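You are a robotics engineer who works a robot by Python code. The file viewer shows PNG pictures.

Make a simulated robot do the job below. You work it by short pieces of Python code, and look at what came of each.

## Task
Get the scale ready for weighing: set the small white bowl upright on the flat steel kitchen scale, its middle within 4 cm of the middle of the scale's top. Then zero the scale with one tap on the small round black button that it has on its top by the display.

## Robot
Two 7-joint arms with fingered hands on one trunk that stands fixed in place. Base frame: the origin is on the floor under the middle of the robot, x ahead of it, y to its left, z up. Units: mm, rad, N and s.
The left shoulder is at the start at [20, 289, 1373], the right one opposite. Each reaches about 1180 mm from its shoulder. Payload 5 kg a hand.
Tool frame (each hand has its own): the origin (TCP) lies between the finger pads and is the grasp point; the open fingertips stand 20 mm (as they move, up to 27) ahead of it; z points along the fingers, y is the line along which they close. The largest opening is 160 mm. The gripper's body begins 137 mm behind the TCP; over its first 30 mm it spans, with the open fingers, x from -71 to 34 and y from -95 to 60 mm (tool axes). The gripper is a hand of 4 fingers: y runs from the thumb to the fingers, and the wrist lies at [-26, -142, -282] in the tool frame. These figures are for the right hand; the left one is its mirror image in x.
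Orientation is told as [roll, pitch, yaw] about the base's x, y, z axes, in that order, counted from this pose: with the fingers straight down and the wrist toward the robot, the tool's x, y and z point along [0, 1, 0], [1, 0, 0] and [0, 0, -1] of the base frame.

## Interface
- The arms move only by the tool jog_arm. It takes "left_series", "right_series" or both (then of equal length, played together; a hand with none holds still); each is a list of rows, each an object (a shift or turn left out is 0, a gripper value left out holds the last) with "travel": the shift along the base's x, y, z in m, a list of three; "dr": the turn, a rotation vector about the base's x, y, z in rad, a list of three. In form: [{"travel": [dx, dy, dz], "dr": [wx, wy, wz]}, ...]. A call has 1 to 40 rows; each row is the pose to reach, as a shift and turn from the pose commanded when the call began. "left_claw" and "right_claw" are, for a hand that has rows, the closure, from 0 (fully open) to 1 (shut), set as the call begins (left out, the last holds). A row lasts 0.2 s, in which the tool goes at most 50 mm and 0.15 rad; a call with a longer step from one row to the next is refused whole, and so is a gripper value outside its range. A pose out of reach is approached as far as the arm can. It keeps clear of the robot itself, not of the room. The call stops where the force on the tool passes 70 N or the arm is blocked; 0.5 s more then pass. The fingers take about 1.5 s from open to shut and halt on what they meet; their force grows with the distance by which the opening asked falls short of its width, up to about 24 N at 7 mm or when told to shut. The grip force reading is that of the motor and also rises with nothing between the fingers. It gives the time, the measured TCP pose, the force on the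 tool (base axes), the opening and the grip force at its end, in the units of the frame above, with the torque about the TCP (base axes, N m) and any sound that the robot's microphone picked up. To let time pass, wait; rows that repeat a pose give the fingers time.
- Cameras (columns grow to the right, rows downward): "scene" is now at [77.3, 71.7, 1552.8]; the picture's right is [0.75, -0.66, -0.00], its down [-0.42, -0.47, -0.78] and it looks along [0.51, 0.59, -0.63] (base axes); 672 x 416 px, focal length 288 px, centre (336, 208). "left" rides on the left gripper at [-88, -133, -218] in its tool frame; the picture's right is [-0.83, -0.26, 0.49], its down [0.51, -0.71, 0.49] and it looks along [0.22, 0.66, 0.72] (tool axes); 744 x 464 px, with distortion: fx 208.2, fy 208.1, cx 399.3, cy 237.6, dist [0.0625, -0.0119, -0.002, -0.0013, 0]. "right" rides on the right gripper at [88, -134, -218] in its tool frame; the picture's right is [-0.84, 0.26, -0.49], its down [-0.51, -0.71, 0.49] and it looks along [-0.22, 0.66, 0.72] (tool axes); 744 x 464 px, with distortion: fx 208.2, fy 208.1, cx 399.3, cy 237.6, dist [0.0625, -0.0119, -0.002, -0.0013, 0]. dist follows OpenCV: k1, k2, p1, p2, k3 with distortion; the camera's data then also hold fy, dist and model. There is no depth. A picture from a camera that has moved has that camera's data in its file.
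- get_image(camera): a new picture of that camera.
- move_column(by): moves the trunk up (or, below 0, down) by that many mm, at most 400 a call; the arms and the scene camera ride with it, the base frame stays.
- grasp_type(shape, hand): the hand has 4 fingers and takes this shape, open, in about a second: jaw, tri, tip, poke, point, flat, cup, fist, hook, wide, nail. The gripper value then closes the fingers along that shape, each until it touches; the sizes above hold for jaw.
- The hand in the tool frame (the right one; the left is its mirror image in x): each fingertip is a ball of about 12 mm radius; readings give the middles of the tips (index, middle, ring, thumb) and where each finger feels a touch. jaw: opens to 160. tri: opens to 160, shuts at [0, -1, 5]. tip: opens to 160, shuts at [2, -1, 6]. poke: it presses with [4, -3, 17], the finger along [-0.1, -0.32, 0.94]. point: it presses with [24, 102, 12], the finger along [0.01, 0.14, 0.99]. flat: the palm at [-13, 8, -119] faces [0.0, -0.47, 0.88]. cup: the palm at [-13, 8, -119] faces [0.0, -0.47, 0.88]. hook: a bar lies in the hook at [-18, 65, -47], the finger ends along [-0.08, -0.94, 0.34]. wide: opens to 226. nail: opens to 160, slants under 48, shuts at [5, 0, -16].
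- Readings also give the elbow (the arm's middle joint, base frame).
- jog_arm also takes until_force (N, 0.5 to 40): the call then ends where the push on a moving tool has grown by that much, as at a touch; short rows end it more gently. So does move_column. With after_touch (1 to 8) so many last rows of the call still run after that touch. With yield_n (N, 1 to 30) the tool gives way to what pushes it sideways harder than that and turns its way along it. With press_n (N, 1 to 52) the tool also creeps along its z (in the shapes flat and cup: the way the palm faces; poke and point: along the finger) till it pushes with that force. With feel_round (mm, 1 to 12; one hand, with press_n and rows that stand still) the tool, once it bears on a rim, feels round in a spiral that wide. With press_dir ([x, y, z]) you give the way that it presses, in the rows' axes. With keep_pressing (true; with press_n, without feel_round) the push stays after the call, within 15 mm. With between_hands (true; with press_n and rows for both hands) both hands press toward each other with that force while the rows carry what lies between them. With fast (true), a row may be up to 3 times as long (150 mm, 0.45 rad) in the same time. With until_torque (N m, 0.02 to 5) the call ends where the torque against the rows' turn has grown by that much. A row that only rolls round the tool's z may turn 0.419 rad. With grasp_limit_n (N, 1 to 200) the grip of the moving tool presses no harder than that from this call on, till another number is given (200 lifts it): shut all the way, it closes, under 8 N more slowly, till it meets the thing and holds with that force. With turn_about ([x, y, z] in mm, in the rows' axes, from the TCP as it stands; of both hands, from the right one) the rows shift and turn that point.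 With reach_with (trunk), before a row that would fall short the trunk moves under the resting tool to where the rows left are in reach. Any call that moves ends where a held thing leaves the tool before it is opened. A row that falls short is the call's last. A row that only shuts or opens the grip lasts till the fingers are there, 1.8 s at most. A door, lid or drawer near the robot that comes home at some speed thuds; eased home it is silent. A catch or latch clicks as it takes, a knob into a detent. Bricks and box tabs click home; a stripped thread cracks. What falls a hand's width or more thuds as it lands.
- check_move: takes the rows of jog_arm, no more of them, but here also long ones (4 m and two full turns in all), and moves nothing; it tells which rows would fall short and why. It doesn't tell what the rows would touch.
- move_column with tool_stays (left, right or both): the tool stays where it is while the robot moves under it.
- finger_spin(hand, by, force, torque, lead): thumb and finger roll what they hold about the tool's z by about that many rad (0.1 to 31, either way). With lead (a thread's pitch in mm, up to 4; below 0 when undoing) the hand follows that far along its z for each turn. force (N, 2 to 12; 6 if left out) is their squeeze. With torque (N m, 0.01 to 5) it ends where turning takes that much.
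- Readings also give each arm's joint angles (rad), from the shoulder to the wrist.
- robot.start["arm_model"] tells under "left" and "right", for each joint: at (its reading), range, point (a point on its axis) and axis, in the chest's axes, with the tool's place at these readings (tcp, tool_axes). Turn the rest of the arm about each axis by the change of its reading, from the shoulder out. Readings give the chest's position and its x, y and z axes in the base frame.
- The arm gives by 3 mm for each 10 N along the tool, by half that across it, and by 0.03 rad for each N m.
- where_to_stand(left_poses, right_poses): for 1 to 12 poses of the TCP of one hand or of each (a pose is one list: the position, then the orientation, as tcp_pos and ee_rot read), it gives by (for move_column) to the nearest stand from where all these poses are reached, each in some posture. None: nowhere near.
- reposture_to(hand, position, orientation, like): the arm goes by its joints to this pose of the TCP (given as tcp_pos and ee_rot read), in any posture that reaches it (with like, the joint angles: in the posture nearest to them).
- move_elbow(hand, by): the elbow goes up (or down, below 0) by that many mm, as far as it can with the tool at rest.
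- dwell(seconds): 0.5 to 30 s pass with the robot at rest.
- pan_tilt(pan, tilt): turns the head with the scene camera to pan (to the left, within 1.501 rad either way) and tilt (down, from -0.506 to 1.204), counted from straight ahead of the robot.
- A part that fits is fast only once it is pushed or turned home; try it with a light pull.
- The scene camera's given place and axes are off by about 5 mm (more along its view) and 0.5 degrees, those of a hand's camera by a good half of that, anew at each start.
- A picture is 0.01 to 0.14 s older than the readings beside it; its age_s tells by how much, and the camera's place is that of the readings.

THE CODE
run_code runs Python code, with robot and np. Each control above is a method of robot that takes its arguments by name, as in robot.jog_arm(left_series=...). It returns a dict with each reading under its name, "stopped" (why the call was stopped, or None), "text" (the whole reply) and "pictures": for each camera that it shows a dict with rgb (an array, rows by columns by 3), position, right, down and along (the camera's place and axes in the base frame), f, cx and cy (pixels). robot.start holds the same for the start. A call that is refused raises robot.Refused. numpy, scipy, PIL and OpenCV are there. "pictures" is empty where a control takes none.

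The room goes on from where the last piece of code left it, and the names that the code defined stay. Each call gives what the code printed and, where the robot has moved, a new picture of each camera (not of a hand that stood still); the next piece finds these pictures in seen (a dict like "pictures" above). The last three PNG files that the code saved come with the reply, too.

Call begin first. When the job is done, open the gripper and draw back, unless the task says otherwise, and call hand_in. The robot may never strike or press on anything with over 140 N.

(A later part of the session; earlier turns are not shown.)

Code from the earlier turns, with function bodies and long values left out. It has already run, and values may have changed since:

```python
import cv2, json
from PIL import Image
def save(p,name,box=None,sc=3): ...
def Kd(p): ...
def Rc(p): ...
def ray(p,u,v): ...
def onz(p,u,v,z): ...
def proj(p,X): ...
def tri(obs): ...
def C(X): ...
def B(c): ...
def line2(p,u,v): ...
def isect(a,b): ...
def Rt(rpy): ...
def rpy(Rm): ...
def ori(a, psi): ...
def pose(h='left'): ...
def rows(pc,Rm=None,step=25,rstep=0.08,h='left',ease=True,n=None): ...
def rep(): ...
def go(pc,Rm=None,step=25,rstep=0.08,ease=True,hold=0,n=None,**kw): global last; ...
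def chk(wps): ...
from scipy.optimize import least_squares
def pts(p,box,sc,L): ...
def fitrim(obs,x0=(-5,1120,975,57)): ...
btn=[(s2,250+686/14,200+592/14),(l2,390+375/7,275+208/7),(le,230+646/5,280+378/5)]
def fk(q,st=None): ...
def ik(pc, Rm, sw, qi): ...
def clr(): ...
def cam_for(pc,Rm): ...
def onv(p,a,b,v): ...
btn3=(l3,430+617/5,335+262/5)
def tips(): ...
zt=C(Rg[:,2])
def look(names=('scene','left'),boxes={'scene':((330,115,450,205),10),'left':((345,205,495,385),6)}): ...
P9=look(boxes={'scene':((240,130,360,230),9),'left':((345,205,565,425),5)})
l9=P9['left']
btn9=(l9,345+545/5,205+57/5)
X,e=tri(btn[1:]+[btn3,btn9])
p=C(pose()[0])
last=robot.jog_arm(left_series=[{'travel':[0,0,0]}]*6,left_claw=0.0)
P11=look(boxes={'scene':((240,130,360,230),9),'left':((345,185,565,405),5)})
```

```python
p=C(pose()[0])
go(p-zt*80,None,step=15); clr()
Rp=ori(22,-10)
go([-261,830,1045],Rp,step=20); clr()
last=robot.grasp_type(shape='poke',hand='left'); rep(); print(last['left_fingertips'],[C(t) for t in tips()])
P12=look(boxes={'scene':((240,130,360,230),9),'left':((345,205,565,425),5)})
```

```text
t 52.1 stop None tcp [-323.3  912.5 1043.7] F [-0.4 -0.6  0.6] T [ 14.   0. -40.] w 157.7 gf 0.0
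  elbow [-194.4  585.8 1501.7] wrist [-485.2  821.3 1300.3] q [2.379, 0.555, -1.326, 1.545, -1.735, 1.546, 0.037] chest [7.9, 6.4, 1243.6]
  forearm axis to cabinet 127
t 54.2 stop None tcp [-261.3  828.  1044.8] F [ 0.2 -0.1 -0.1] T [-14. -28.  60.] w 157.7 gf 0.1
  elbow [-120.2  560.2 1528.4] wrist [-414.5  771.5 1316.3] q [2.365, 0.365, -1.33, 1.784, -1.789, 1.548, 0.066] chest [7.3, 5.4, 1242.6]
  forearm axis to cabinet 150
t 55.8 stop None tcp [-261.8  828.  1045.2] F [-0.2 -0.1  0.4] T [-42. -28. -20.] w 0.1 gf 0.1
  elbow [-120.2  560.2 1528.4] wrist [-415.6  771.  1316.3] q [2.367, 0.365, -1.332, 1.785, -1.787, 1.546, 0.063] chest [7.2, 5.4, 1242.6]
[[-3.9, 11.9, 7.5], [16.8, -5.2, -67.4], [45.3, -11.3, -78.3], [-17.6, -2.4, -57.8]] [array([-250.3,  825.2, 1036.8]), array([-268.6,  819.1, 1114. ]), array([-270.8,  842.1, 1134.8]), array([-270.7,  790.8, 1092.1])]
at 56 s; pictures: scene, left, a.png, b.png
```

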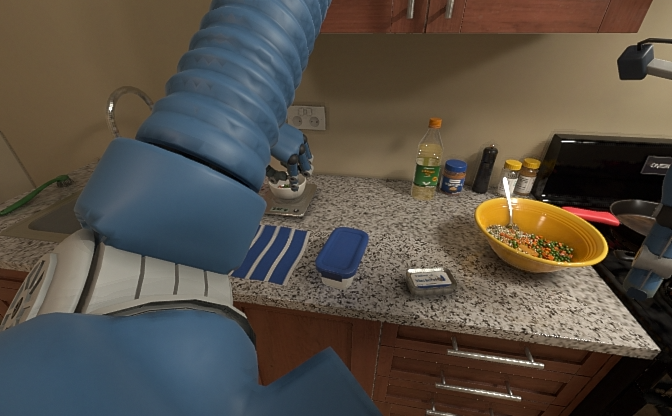

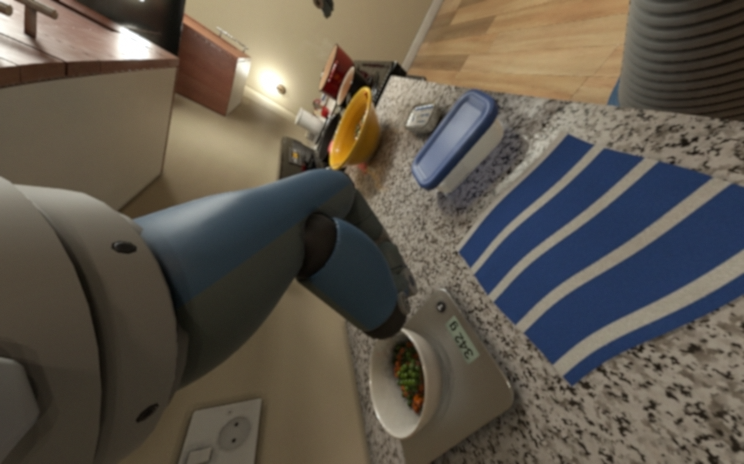

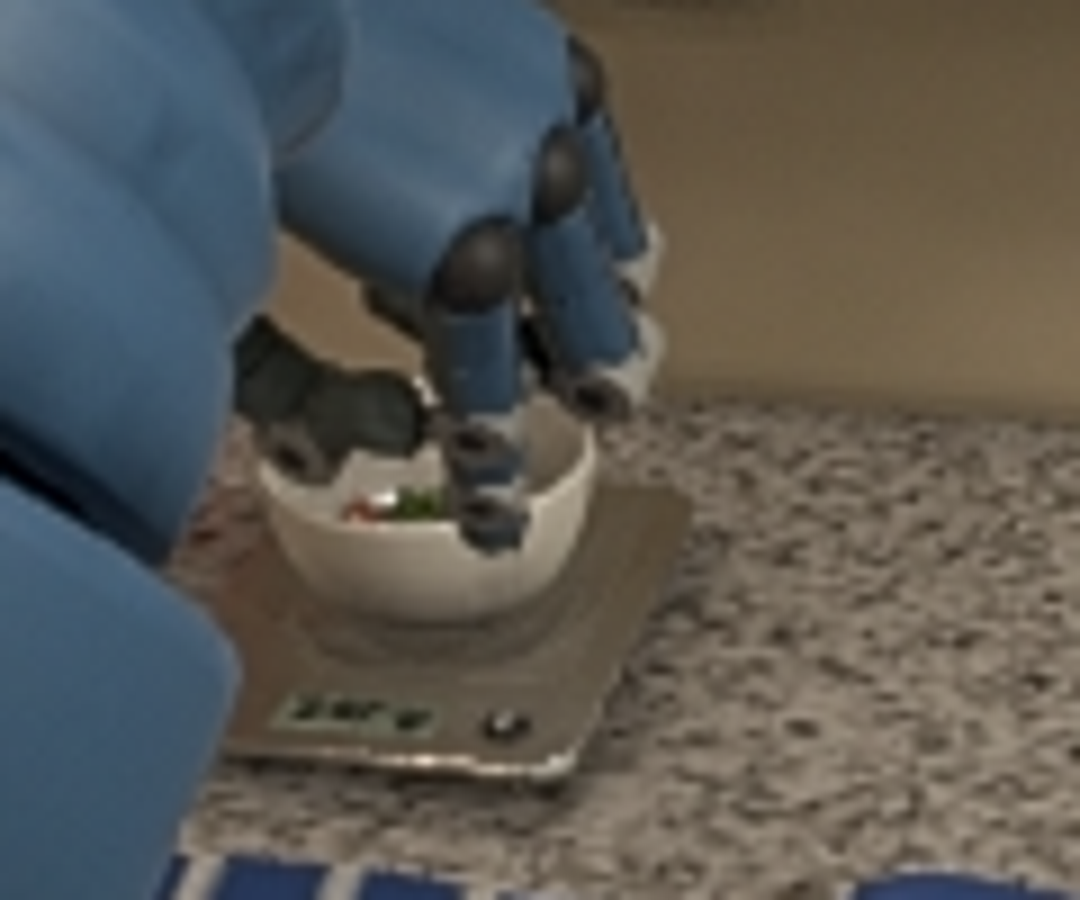

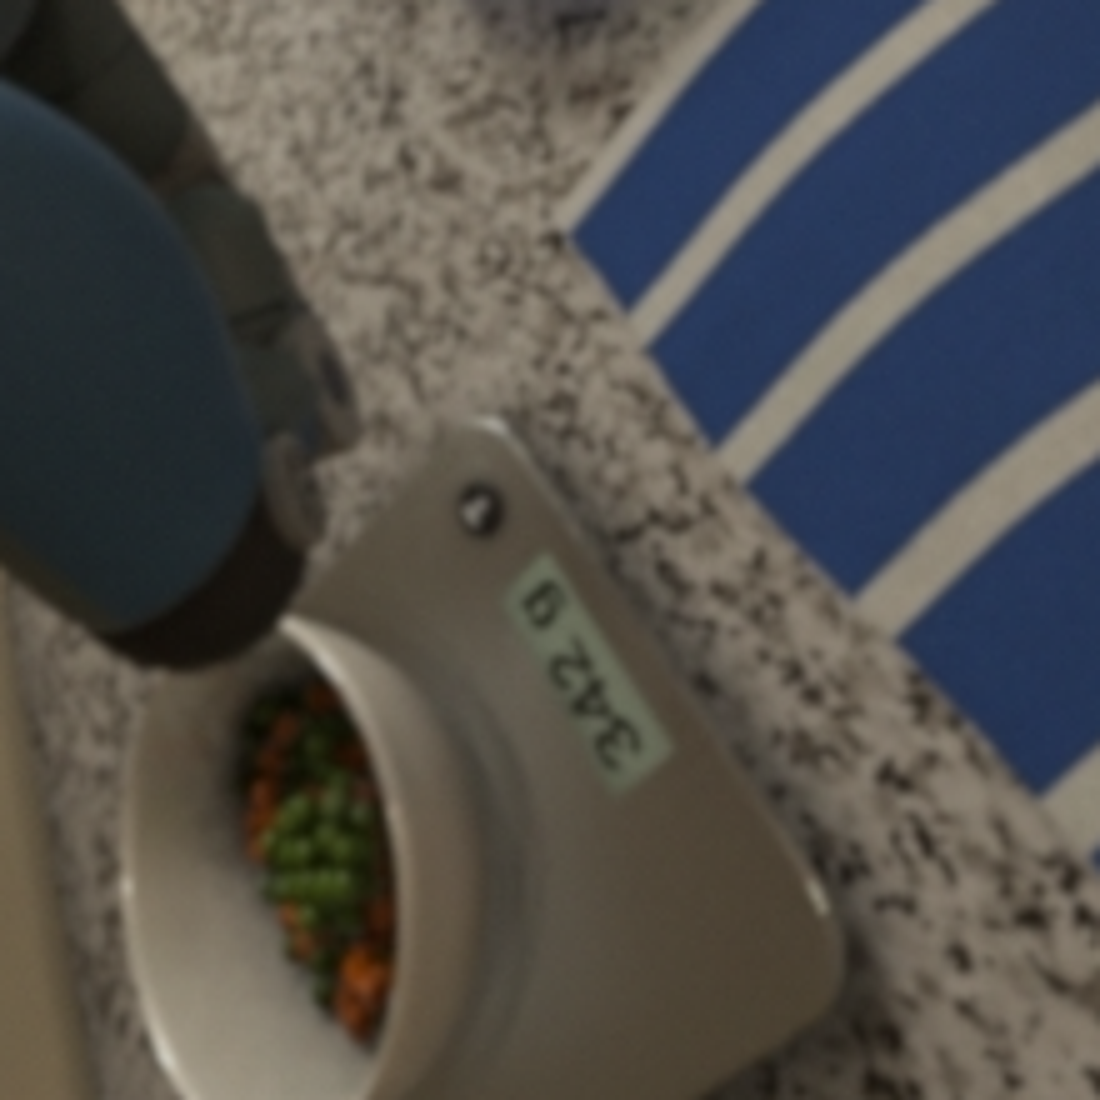

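```python
last=robot.dwell(seconds=0.6); print(last['left_fingertips'])
def overlay(p,pts3,box,sc,name,cols=None,gain=1.0):
    im=p['rgb'][box[1]:box[3],box[0]:box[2]]
    im=np.array(Image.fromarray(np.asarray(im,np.uint8)).resize((int(im.shape[1]*sc),int(im.shape[0]*sc)),Image.BICUBIC))
    im=np.clip(im*gain,0,255).astype(np.uint8)
    cols=cols or [(255,0,0),(0,255,0),(0,200,255),(255,255,0)]
    for i,uv in enumerate(proj(p,pts3)):
        cv2.circle(im,(int((uv[0]-box[0])*sc),int((uv[1]-box[1])*sc)),5,cols[i%len(cols)],-1)
    Image.fromarray(im).save(name)
def tp(t):
    p,Rn=pose();return p+Rn@np.array(t,float)
l12=robot.get_image(camera='left')['pictures']['left']; s12=robot.get_image(camera='scene')['pictures']['scene']
btn12=(P12['left'],345+480/5,205+508/5)
btn11=(P11['left'],345+474/5,185+139/5)
X,e=tri(btn[1:]+[btn3,btn9,btn11,btn12]);BT=C(X);print('btn',BT,e)
cand=[tp(last['left_fingertips'][0]),tp([-4,-3,17]),X]
overlay(l12,cand,(370,240,460,330),11,'a.png',gain=1.6)
overlay(s12,cand,(270,155,320,220),16,'b.png',gain=1.4)
rim12=pts(P12['left'],(345,205),5,[(285,615),(340,655),(385,730),(410,830),(412,930),(400,1030),(375,1100),(185,1095),(150,1030),(125,890),(130,740)])
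Q=np.array([C(onz(p,a,b,991)) for p,a,b in rim12])
s=least_squares(lambda x:np.hypot(Q[:,0]-x[0],Q[:,1]-x[1])-x[2],[-316,950,64]); print('bowl',s.x,np.std(s.fun))
```

```text
[[-4.5, 0.9, 5.2], [16.6, -5.8, -73.0], [45.4, -12.0, -86.9], [-11.3, -5.0, -65.0]]
btn [-261.1  864.   928. ] [2.0, 1.7, 2.3, 0.4, 1.0, 2.0]
bowl [-314.4  948.1   63.8] 1.1259619895533575
at 56 s; pictures: scene, a.png, b.png
```

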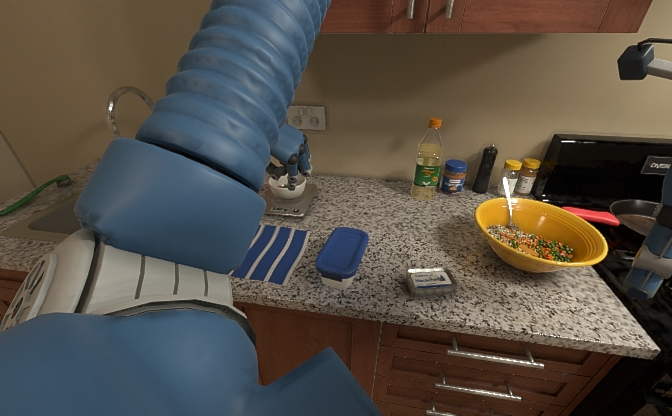

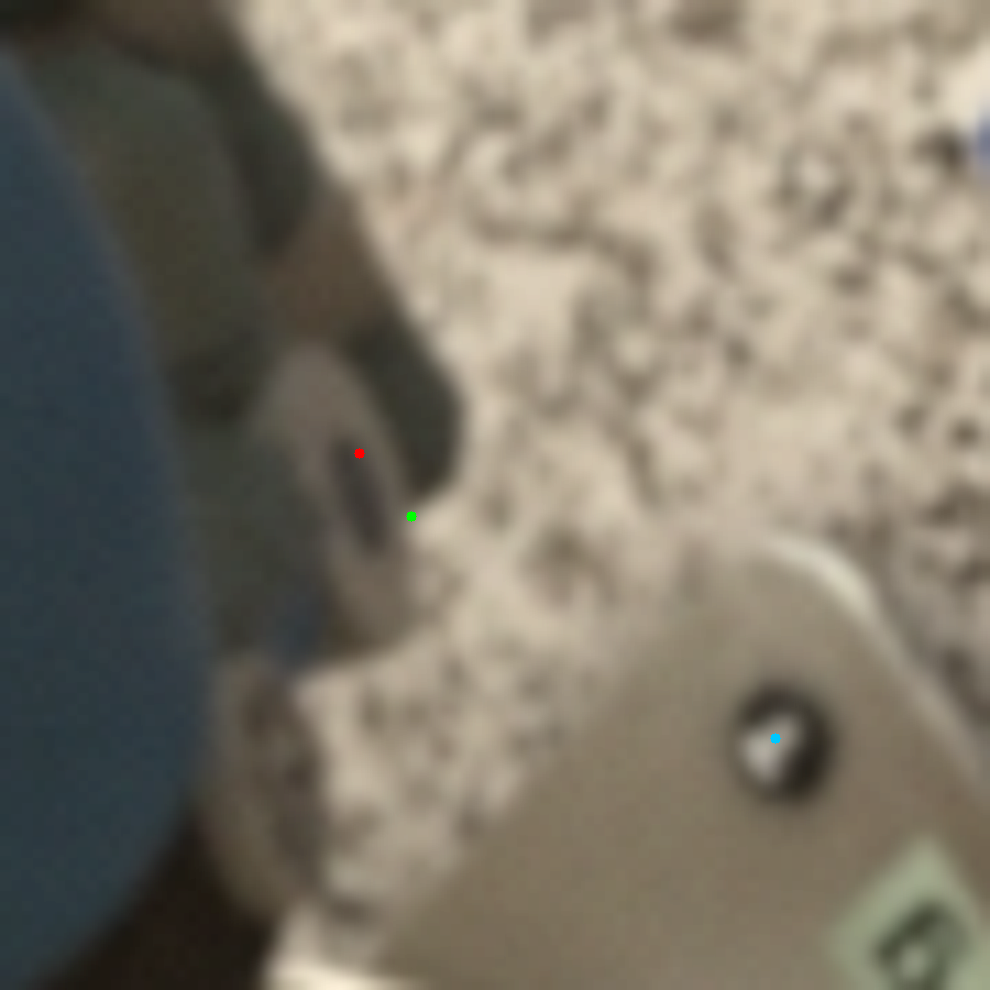

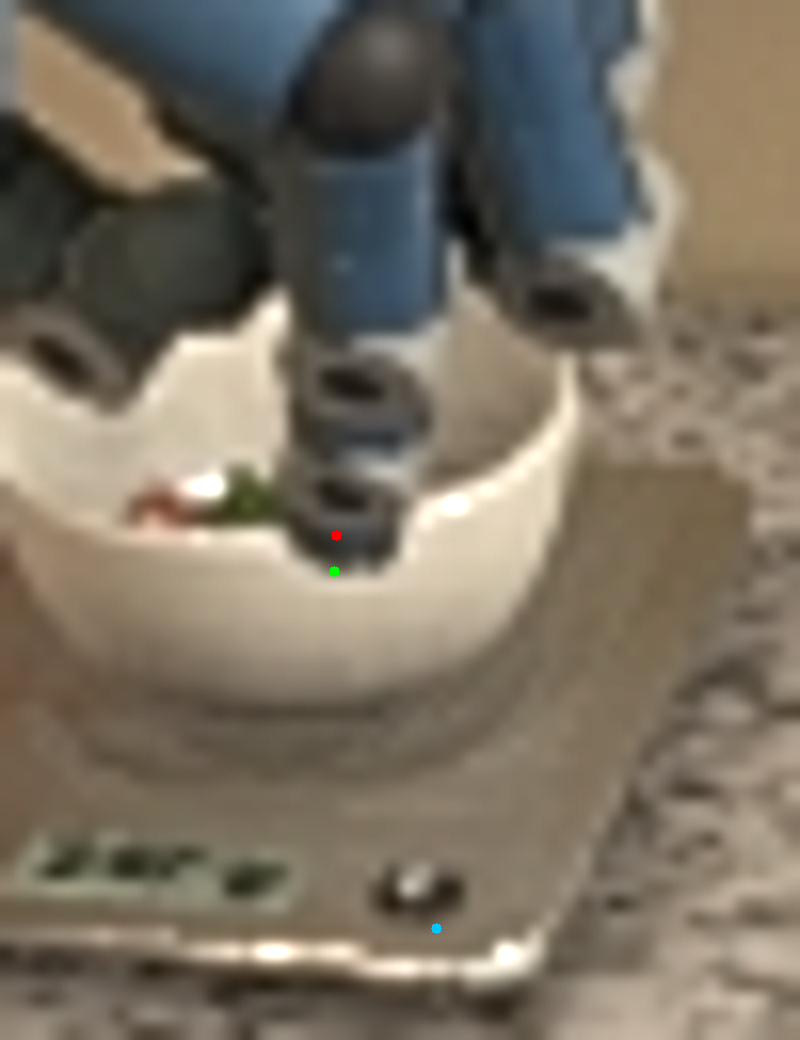

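```python
ball=np.array([-4.5,0.9,5.2]); press=np.array([-4,-3,17.])
aim=C(Rp@(0.7*ball+0.3*press)); bz=C(Rp@ball)[2]
def tcp_for(ztip,uv=(-261.3,863.5)): return np.array([uv[0]-aim[0],uv[1]-aim[1],ztip+12-bz])
go(tcp_for(1000,(-261.3,845)),Rp,step=12)
go(tcp_for(947),Rp,step=6,ease=False,until_force=3); clr()
last=robot.dwell(seconds=0.5); rep(); print([C(t) for t in tips()])
l13=robot.get_image(camera='left')['pictures']['left']; s13=robot.get_image(camera='scene')['pictures']['scene']
cand=[tp(last['left_fingertips'][0]),tp([-4,-3,17]),B(BT)]
overlay(l13,cand,(370,240,470,340),10,'a.png',gain=1.4)
overlay(s13,cand,(260,165,320,225),16,'b.png',gain=1.4)
```

```text
t 58.3 stop None tcp [-260.7  846.2 1019. ] F [-0.4 -0.4 -0.3] T [ 35. -35. -20.] w 0.1 gf 0.0
  elbow [-132.4  574.  1511.8] wrist [-414.6  790.  1290.1] q [2.337, 0.41, -1.283, 1.738, -1.768, 1.513, 0.07] chest [7.4, 5.5, 1242.7]
t 61.1 stop None tcp [-260.1  864.7  963.4] F [ 0.7 -0.1 -0.1] T [-21.  21.  30.] w 0.1 gf 0.1
  elbow [-146.9  597.  1480.7] wrist [-413.8  808.3 1234.6] q [2.265, 0.48, -1.201, 1.689, -1.721, 1.466, 0.028] chest [7.6, 5.8, 1242.7]
  forearm axis to cabinet 173
t 61.6 stop None tcp [-260.2  864.7  963.6] F [ 1.1  0.4 -0.4] T [ 14. -14.   0.] w 0.1 gf 0.0
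  elbow [-146.9  597.  1480.7] wrist [-413.7  808.3 1235. ] q [2.265, 0.48, -1.201, 1.689, -1.721, 1.464, 0.028] chest [7.5, 5.6, 1242.7]
[array([-259.7,  862.3,  957.1]), array([-267.8,  853.5, 1037.5]), array([-270. ,  875.6, 1061.3]), array([-271.2,  831. , 1019.5])]
at 62 s; pictures: scene, left, a.png, b.png
```

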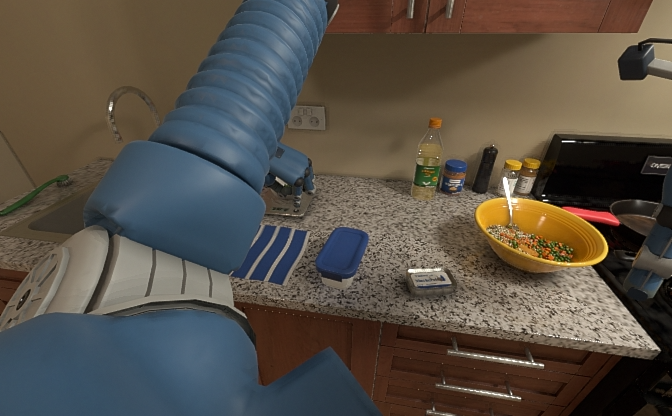

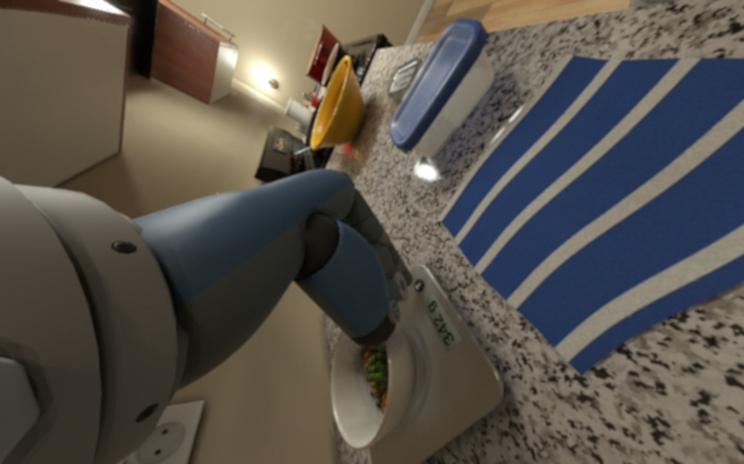

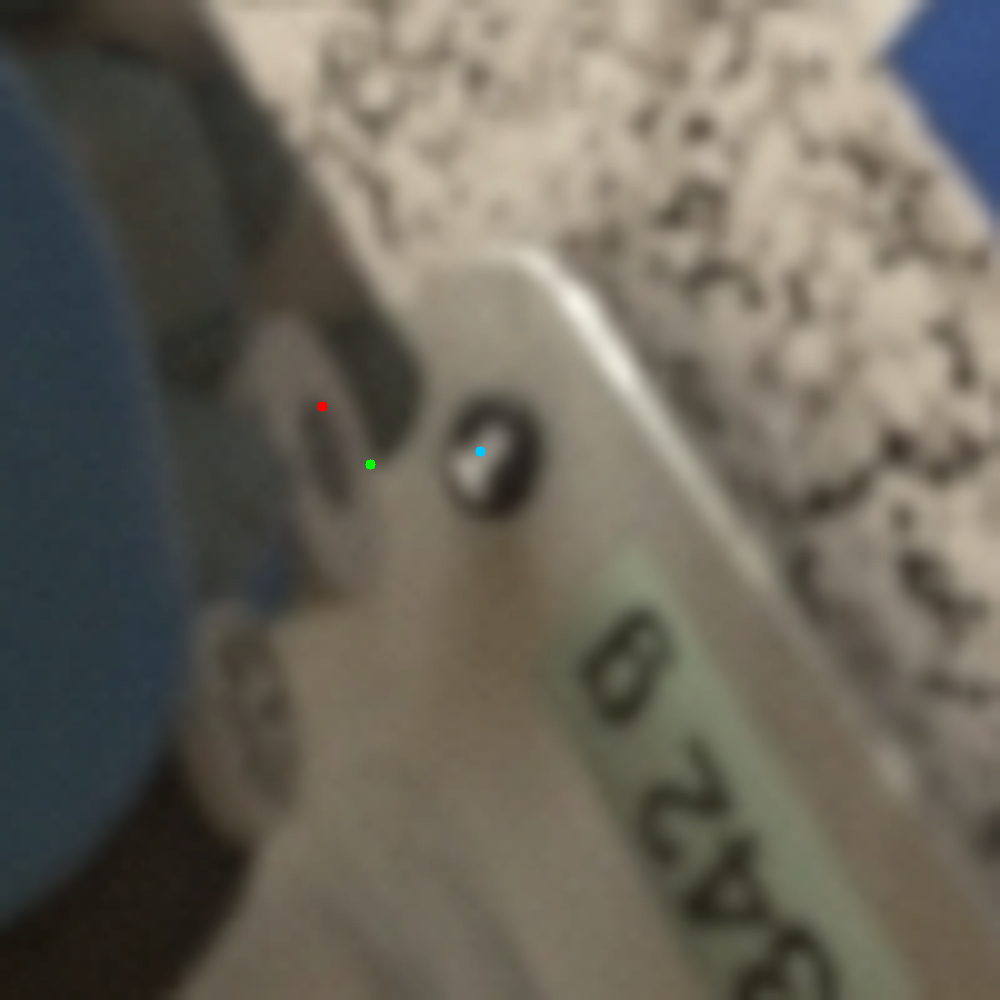

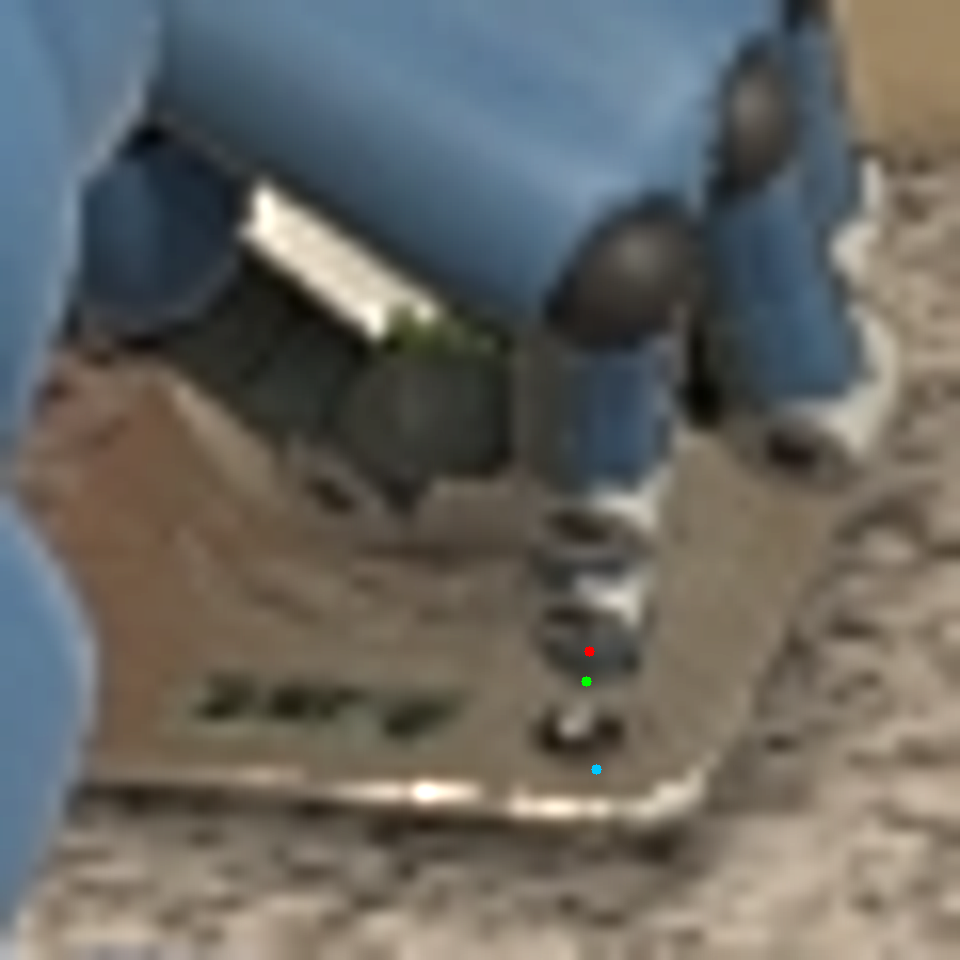

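```python
X,e=tri([(l13,370+48.3,240+45.7),(s13,260+575/16,165+745/16)]);print(C(X),e)
tgt=(C(X)[:2]+BT[:2])/2; print(tgt)
go(tcp_for(941,tgt),Rp,step=3,ease=False,hold=2)
print([C(t) for t in tips()][0])
down=[{'travel':[0,0,-0.0012*i]} for i in range(1,17)]
z0=-0.0012*16
up=[{'travel':[0,0,z0+d]} for d in (0.008,0.018,0.028)]
last=robot.jog_arm(left_series=down+up,until_force=3.5,after_touch=3); rep(); print(last['text'][:700])
P14=look(boxes={'scene':((240,130,360,230),9),'left':((345,225,545,425),5)})
```

```text
[-265.   861.8  933.5] [1.3, 1.3]
[-263.   862.9]
t 62.4 stop None tcp [-263.   862.6  960.1] F [0.  0.8 0.2] T [-21. -21. -20.] w 0.1 gf 0.0
  elbow [-146.9  598.1 1475.7] wrist [-417.3  809.7 1231.6] q [2.258, 0.489, -1.197, 1.682, -1.726, 1.468, 0.033] chest [7.5, 5.8, 1242.7]
[-262.5  860.2  953.6]
t 66.4 stop None tcp [-262.4  864.6  977.1] F [ 0.1 -0.7 -0.8] T [ 7. -7. 10.] w 0.1 gf 0.0
  elbow [-138.   593.9 1482.8] wrist [-416.4  810.6 1248.6] q [2.274, 0.471, -1.22, 1.677, -1.737, 1.487, 0.056] chest [7.4, 5.5, 1242.7]
  >> a touch in row 12; it went on from row 17
t: 66.4
left_tcp_pos: [425.8, 796.9, 977.1]
left_ee_rot: [0.38, 0.0, -0.964]
left_contact_force: [-0.4, -0.6, -0.8]
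left_wrist_torque: [0.0, -0.01, 0.01]
left_grip_width: 0.1
left_grip_force: 0.0
left_shape: poke
left_fingertips: [[-4.5, 0.9, 5.2], [16.6, -5.8, -73.0], [45.4, -12.0, -86.9], [-11.3, -5.0, -65.0]]
left_joint angles: [2.274, 0.471, -1.22, 1.677, -1.737, 1.487, 0.056]
left_elbow: [322.4, 517.5, 1482.8]
right_tcp_pos: [596.1, 69.8, 1174.5]
right_ee_rot: [-0.003, 0.003, 0.003]
right_contact_force: [0.2, 0.3, -0.4]
right_wrist_torque: [0.01, 0.02, 0.02]
right_grip_width: 159.7
right_grip_force: 0.0
right_shape: jaw
right_fingertips: [[11.1, 90.3, 4.6], [-19.0, 92.3, 5.7], [-48.7, 9
at 66 s; pictures: scene, left, a.png, b.png
```

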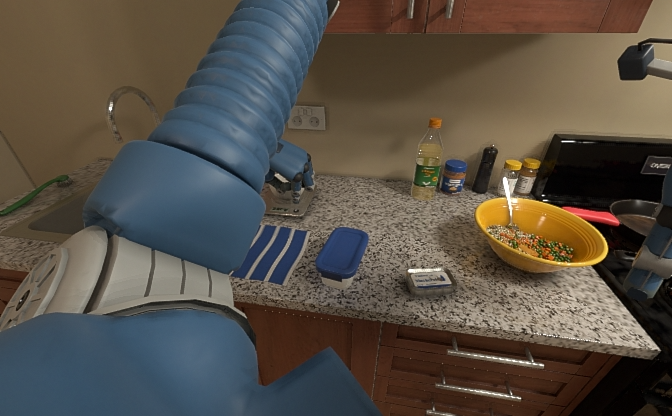

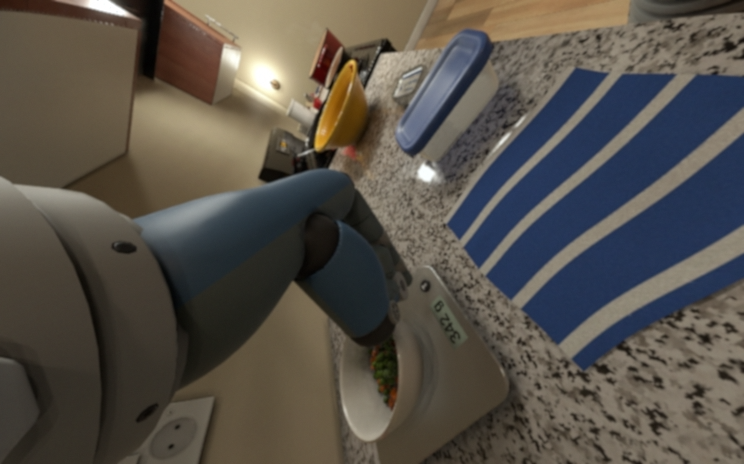

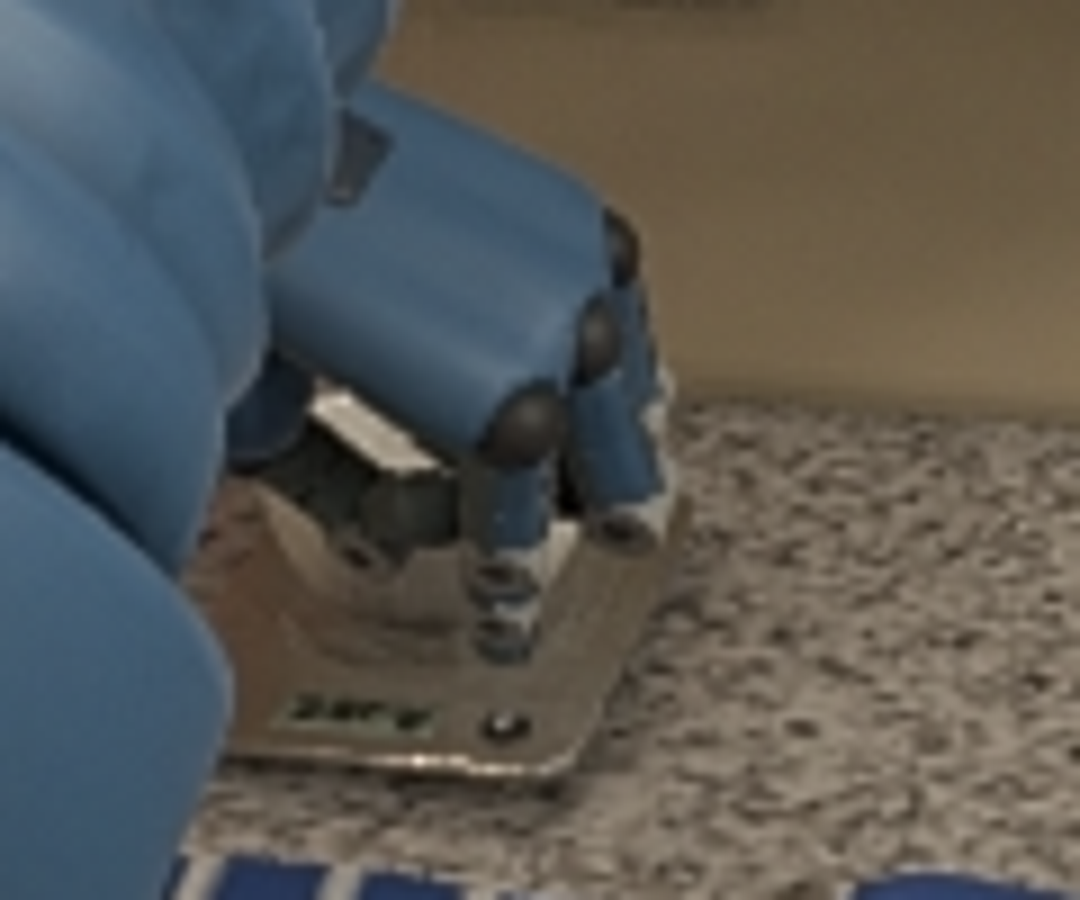

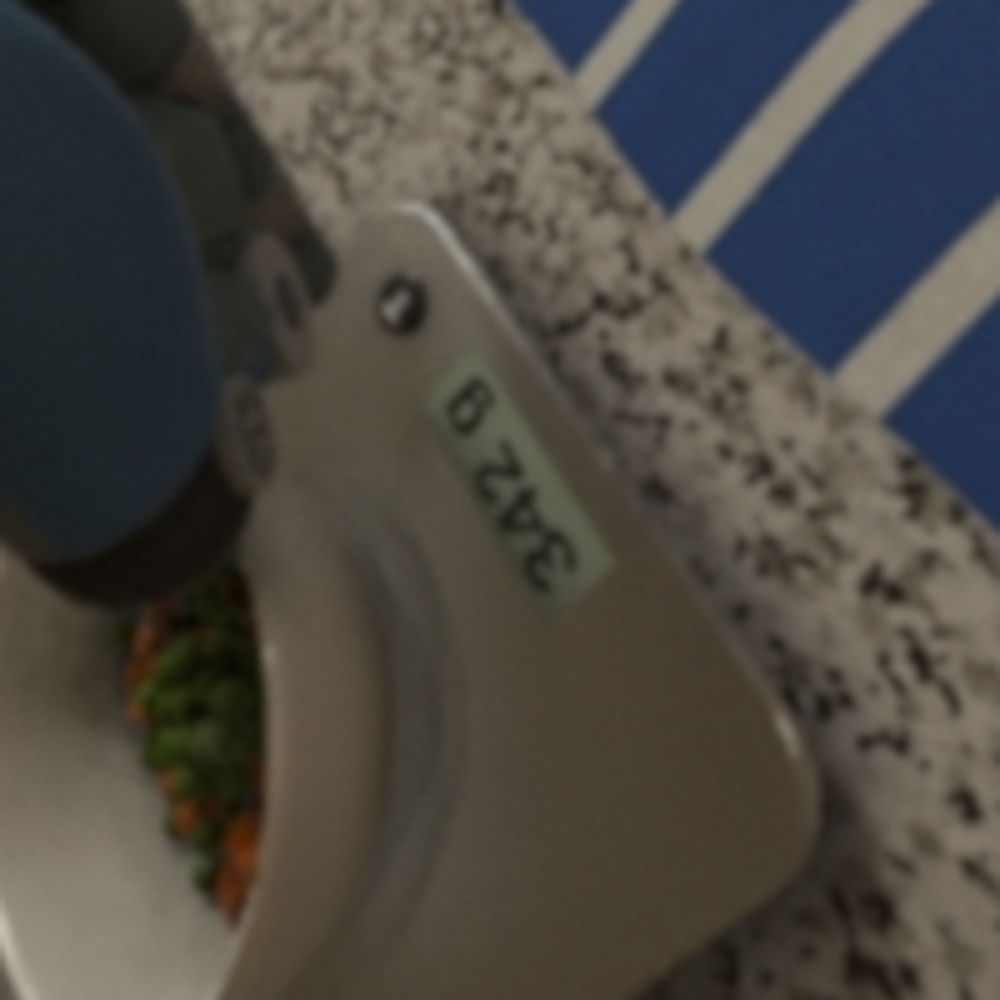

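```python
print(last['text'][700:])
last=robot.dwell(seconds=3); rep()
P15=look(names=('left',),boxes={'left':((345,225,545,425),5)})
```

```text
3.4, -0.5], [-0.2, -92.7, 3.6]]
right_joint angles: [2.562, 0.113, 1.004, 1.831, 1.812, 0.993, -1.595]
right_elbow: [279.4, -315.1, 1608.2]
left joints allow a turn about the tool's z of: [3.84, -5.934]
a touch in row 12; it went on from row 17
trunk travel left (down, up): [-246.0, 444.0]
chest position: [7.4, 5.5, 1242.7]
chest axes: [[1.0, 0.0, -0.0059], [0.0, 1.0, -0.0043], [0.0059, 0.0043, 1.0]]
head pan, tilt: [0.951, 0.548]
t 69.4 stop None tcp [-262.5  864.2  977.1] F [-0.   0.6 -0.3] T [-21.   7.  20.] w 0.1 gf 0.1
  elbow [-143.4  595.4 1481.4] wrist [-416.5  810.3 1248.6] q [2.276, 0.471, -1.222, 1.679, -1.737, 1.487, 0.054] chest [7.5, 5.6, 1242.7]
at 69 s; pictures: scene, a.png
```

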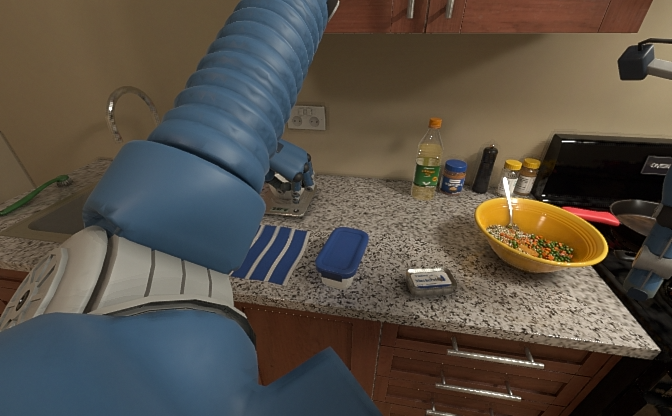

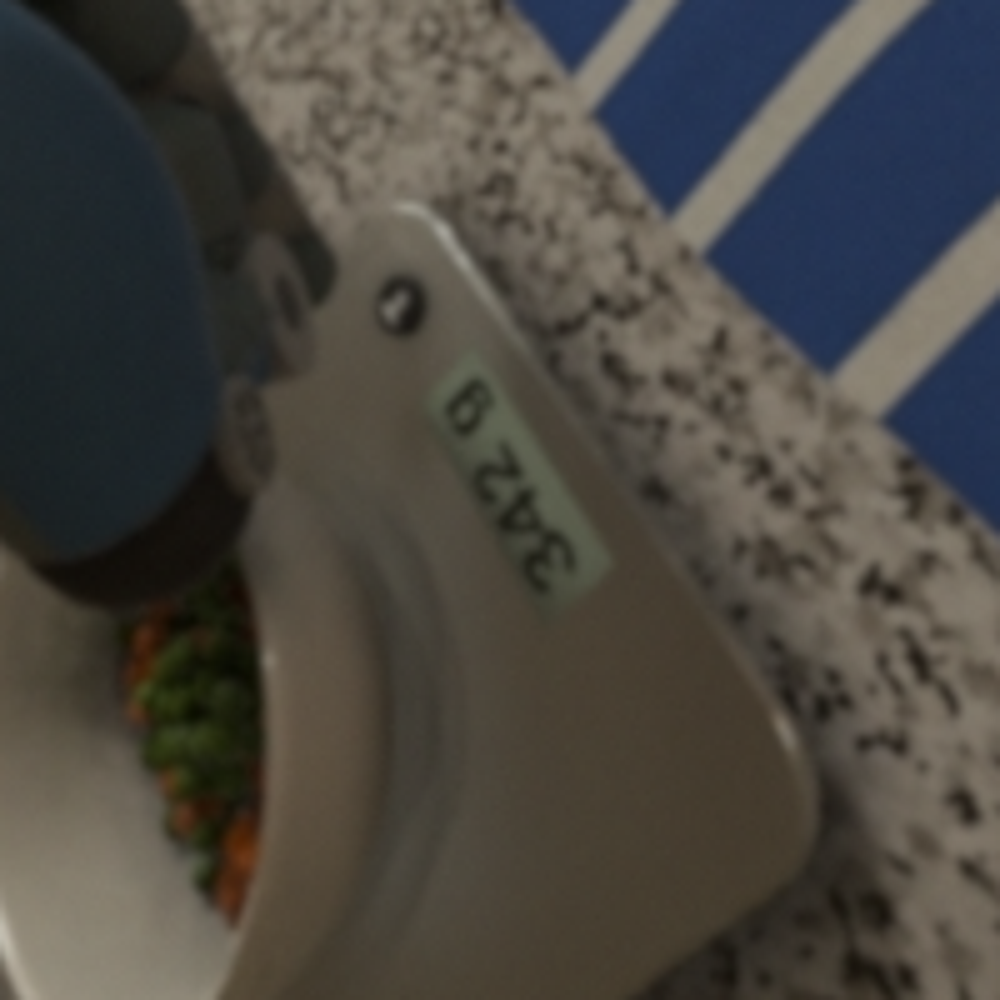

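```python
go([-263,863.5,952.5],Rp,step=3,ease=False,until_force=2)
last=robot.dwell(seconds=0.5); rep(); print([C(t) for t in tips()][0], C(tp(press)))
l16=robot.get_image(camera='left')['pictures']['left']; s16=robot.get_image(camera='scene')['pictures']['scene']
cand=[tp(last['left_fingertips'][0]),tp([-4,-3,17]),B(BT)]
overlay(l16,cand,(385,255,445,315),16,'a.png',gain=1.5)
overlay(s16,cand,(275,185,315,225),24,'b.png',gain=1.4)
```

```text
t 71.6 stop None tcp [-264.6  862.7  953. ] F [-0.1 -0.3  0. ] T [ 28. -14. -20.] w 0.1 gf 0.1
  elbow [-143.8  603.4 1475.4] wrist [-417.8  805.2 1224.3] q [2.251, 0.492, -1.19, 1.691, -1.707, 1.457, 0.017] chest [7.5, 5.7, 1242.7]
t 72.1 stop None tcp [-264.6  862.5  953. ] F [ 0.1  0.2 -0.3] T [ -7. -21.  50.] w 0.1 gf 0.2
  elbow [-143.8  603.4 1475.4] wrist [-417.8  805.1 1224.3] q [2.251, 0.492, -1.19, 1.693, -1.709, 1.457, 0.017] chest [7.5, 5.7, 1242.7]
[-264.1  860.2  946.5] [-267.1  865.7  935.8]
at 72 s; pictures: scene, left, a.png, b.png
```

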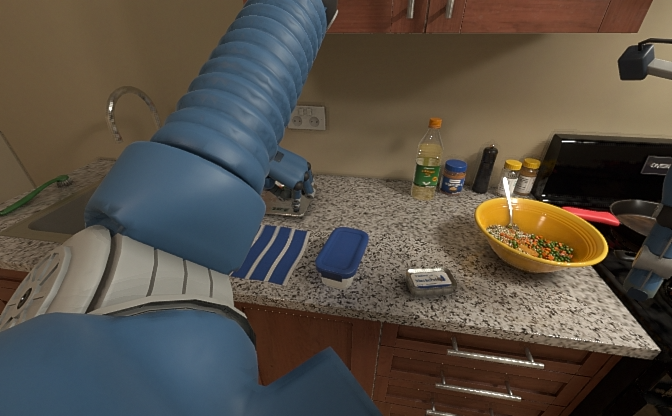

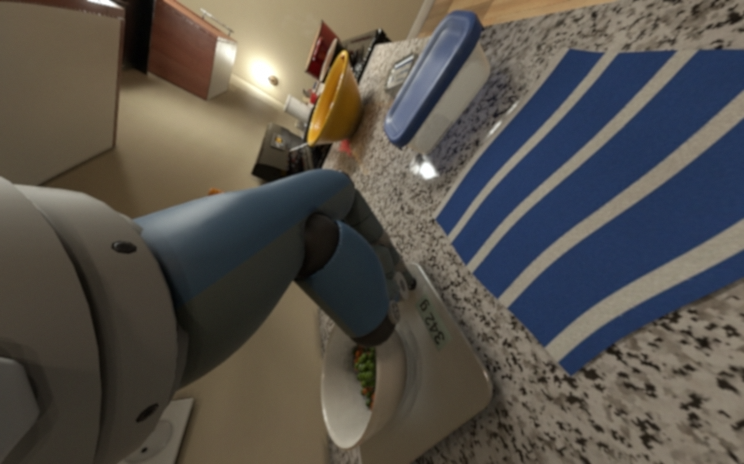

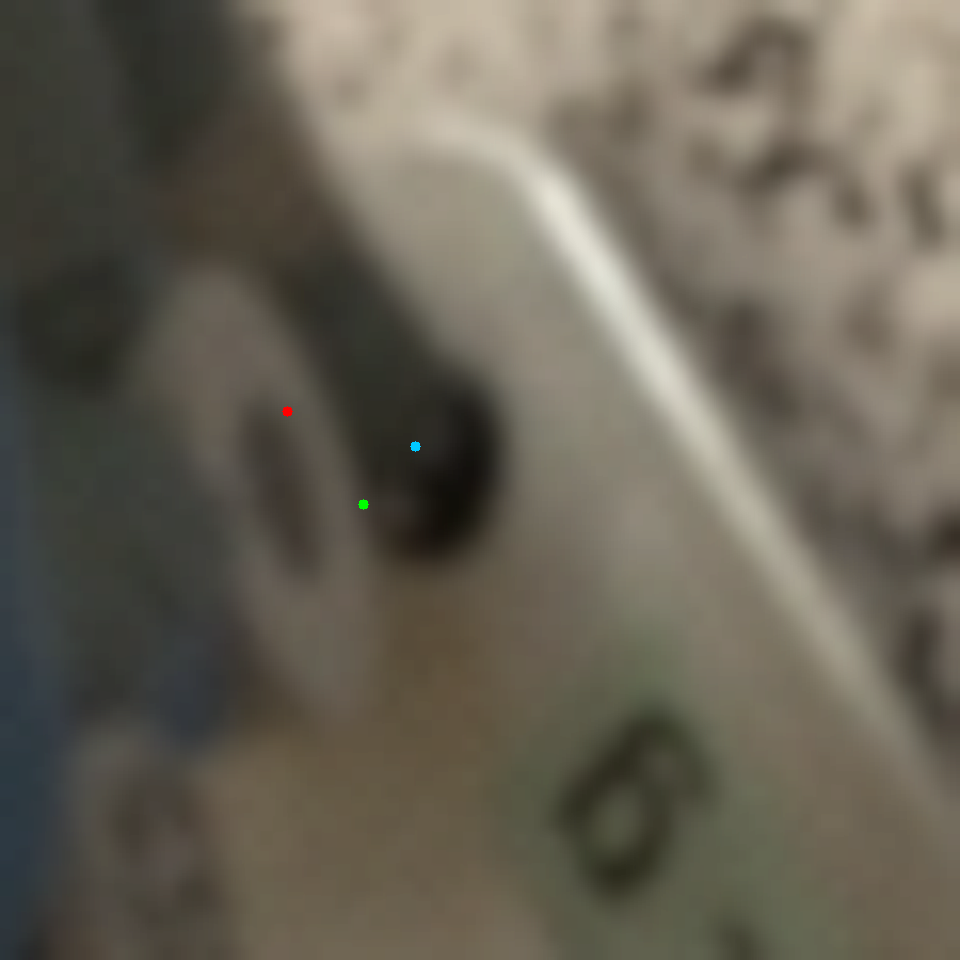

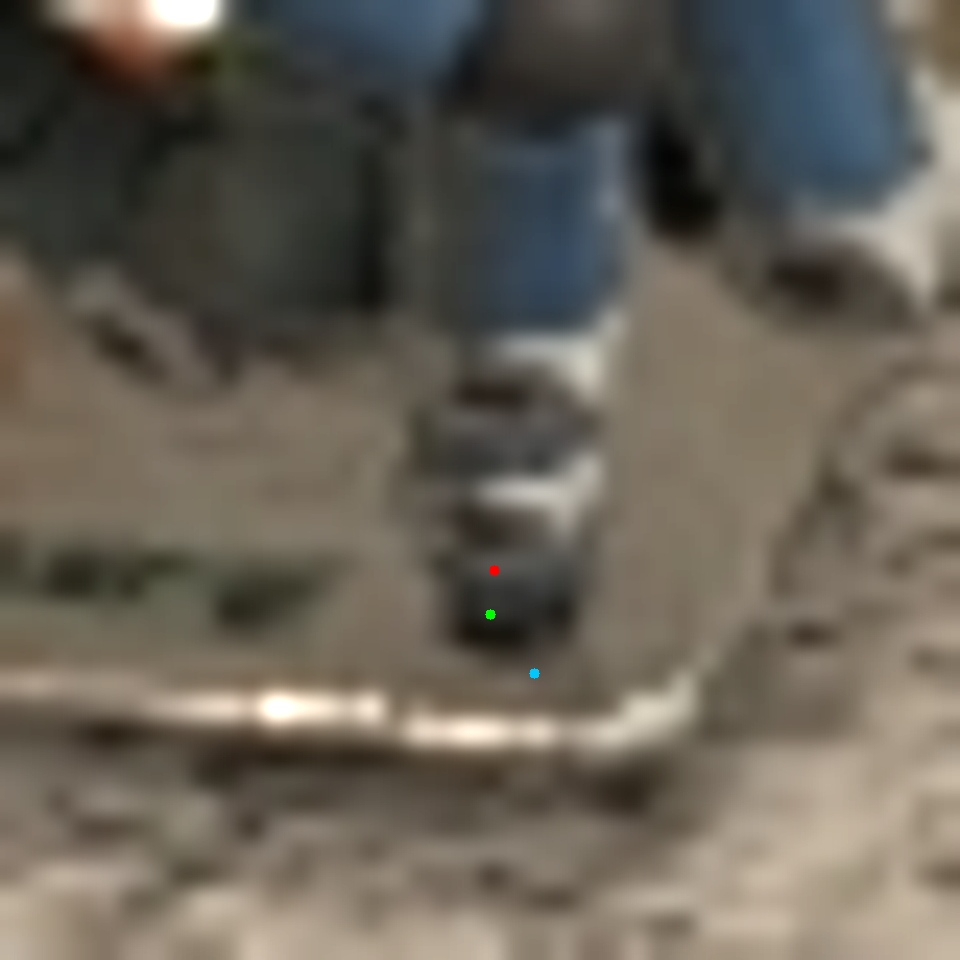

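```python
n=12
down=[{'travel':(B([0.5*min(i,2),0.3*min(i,2),-1.2*i])/1000).tolist()} for i in range(1,n+1)]
b=np.array(down[-1]['travel'])
up=[{'travel':(b+[0,0,d]).tolist()} for d in (0.008,0.018,0.028)]
last=robot.jog_arm(left_series=down+up,until_force=7,after_touch=3); rep(); print(last['text'][-420:])
last=robot.dwell(seconds=1.5); rep()
P17=look(names=('left',),boxes={'left':((345,225,545,425),5)})
```

```text
t 75.3 stop None tcp [-260.6  864.2  977. ] F [ 1.1  0.2 -0.6] T [-14.  -0.  10.] w 0.1 gf 0.1
  elbow [-138.5  594.5 1484.5] wrist [-413.2  806.9 1248.7] q [2.274, 0.464, -1.222, 1.693, -1.723, 1.478, 0.047] chest [7.4, 5.4, 1242.7]
  >> a touch in row 8; it went on from row 13
-0.2, -92.7, 3.6]]
right_joint angles: [2.562, 0.113, 1.004, 1.831, 1.812, 0.993, -1.595]
right_elbow: [280.6, -311.6, 1606.5]
left joints allow a turn about the tool's z of: [3.84, -5.934]
a touch in row 8; it went on from row 13
trunk travel left (down, up): [-246.0, 444.0]
chest position: [7.4, 5.4, 1242.7]
chest axes: [[1.0, 0.0, -0.0059], [0.0, 1.0, -0.0042], [0.0059, 0.0042, 1.0]]
head pan, tilt: [0.951, 0.548]
t 76.8 stop None tcp [-262.4  864.6  977.3] F [-0.7  0.   0.2] T [-7. 21. 20.] w 0.1 gf 0.1
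  elbow [-138.   595.1 1485. ] wrist [-415.5  807.4 1248.7] q [2.274, 0.466, -1.222, 1.691, -1.724, 1.48, 0.047] chest [7.5, 5.6, 1242.7]
at 77 s; pictures: scene, left, a.png
```

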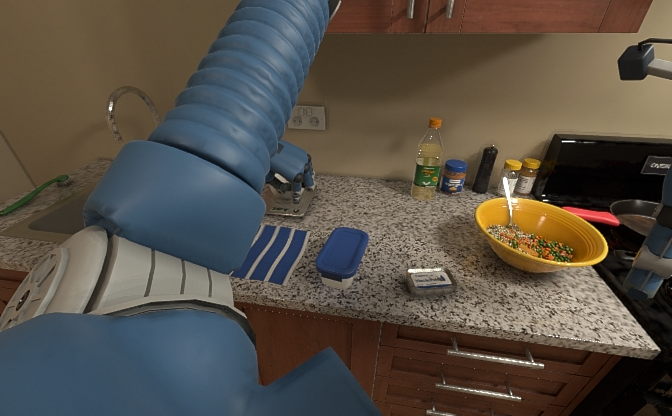

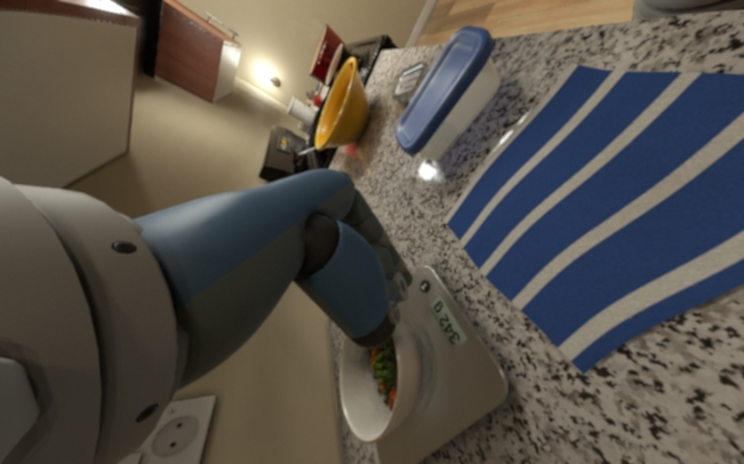

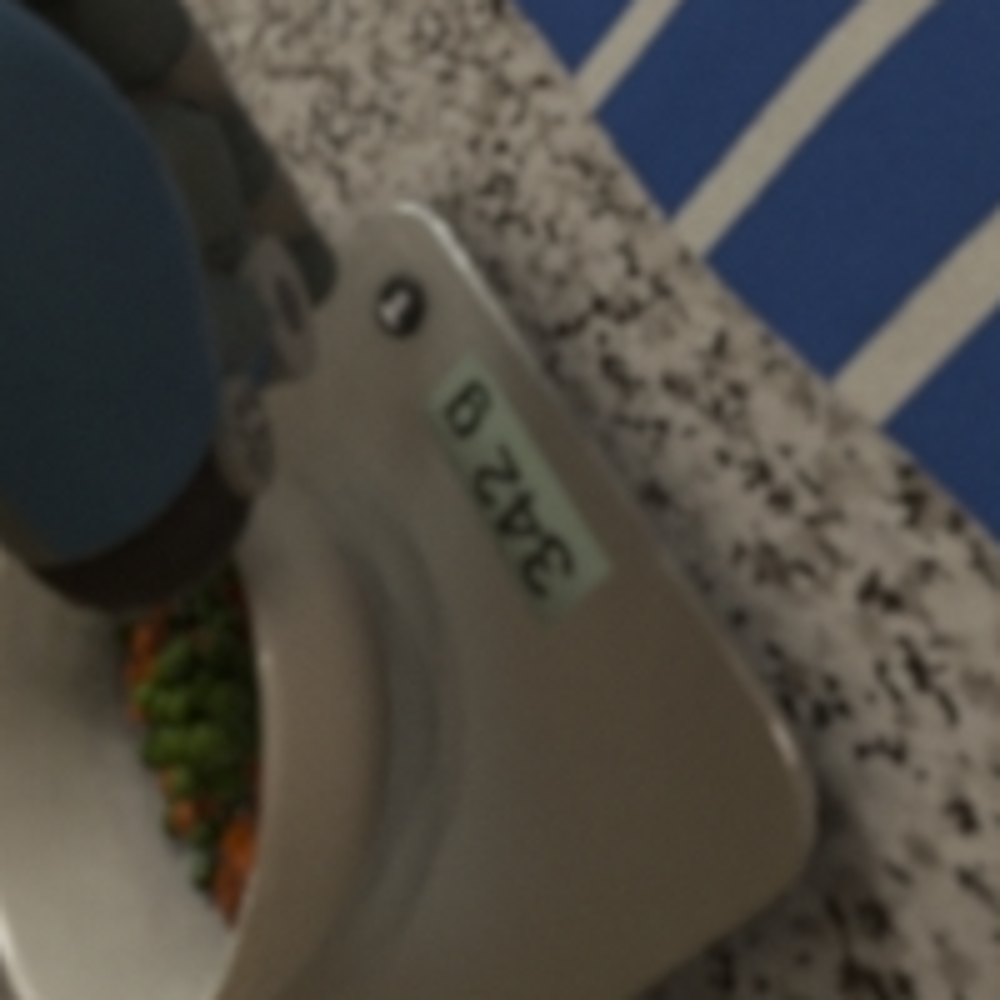

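```python
go([-263,863.5,954],Rp,step=4,ease=False)
down=[{'travel':[0,0,-0.0008*i]} for i in range(1,14)]
last=robot.jog_arm(left_series=down,until_force=2); rep(); T1=last
p_,Rn_=pose()
l18=last['pictures']['left']; s18=last['pictures']['scene']
last=robot.jog_arm(left_series=[{'travel':[0,0,0.008]},{'travel':[0,0,0.016]}]); rep()
print(T1['text'])
save(l18,'a.png',(320,240,500,440),5); save(s18,'b.png',(255,165,325,225),15)
```

```text
t 78.5 stop None tcp [-262.8  862.2  953.7] F [-0.8  1.   0.4] T [ 21.   7. -20.] w 0.1 gf 0.0
  elbow [-145.5  604.9 1472.2] wrist [-416.   804.7 1225. ] q [2.25, 0.489, -1.192, 1.695, -1.705, 1.461, 0.017] chest [7.5, 5.7, 1242.7]
t 80.6 stop stopped in row 8 (left hand): the force on the tool changed by as much as was asked; the commanded pose now lies on the row's line, as far along as the tool got tcp [-262.6  861.3  950. ] F [ 1.5 -1.1  1.5] T [-14. -71. -20.] w 0.1 gf 0.1
  elbow [-144.7  603.5 1471.4] wrist [-416.3  804.2 1221.1] q [2.244, 0.494, -1.187, 1.693, -1.703, 1.459, 0.016] chest [7.4, 5.2, 1242.8]
  >> left_touch: [[-8.4, 7.4, 20.3], -, -, -]
  >> stopped in row 8 (left hand): the force on the tool changed by as much as was asked; the commanded pose now lies on the row's line, as far along as the tool got
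Traceback (most recent call last):
  File "code32", line 6, in <module>
    l18=last['pictures']['left']; s18=last['pictures']['scene']
        ~~~~~~~~~~~~~~~~^^^^^^^^
KeyError: 'left'
at 81 s; pictures: scene, left
```

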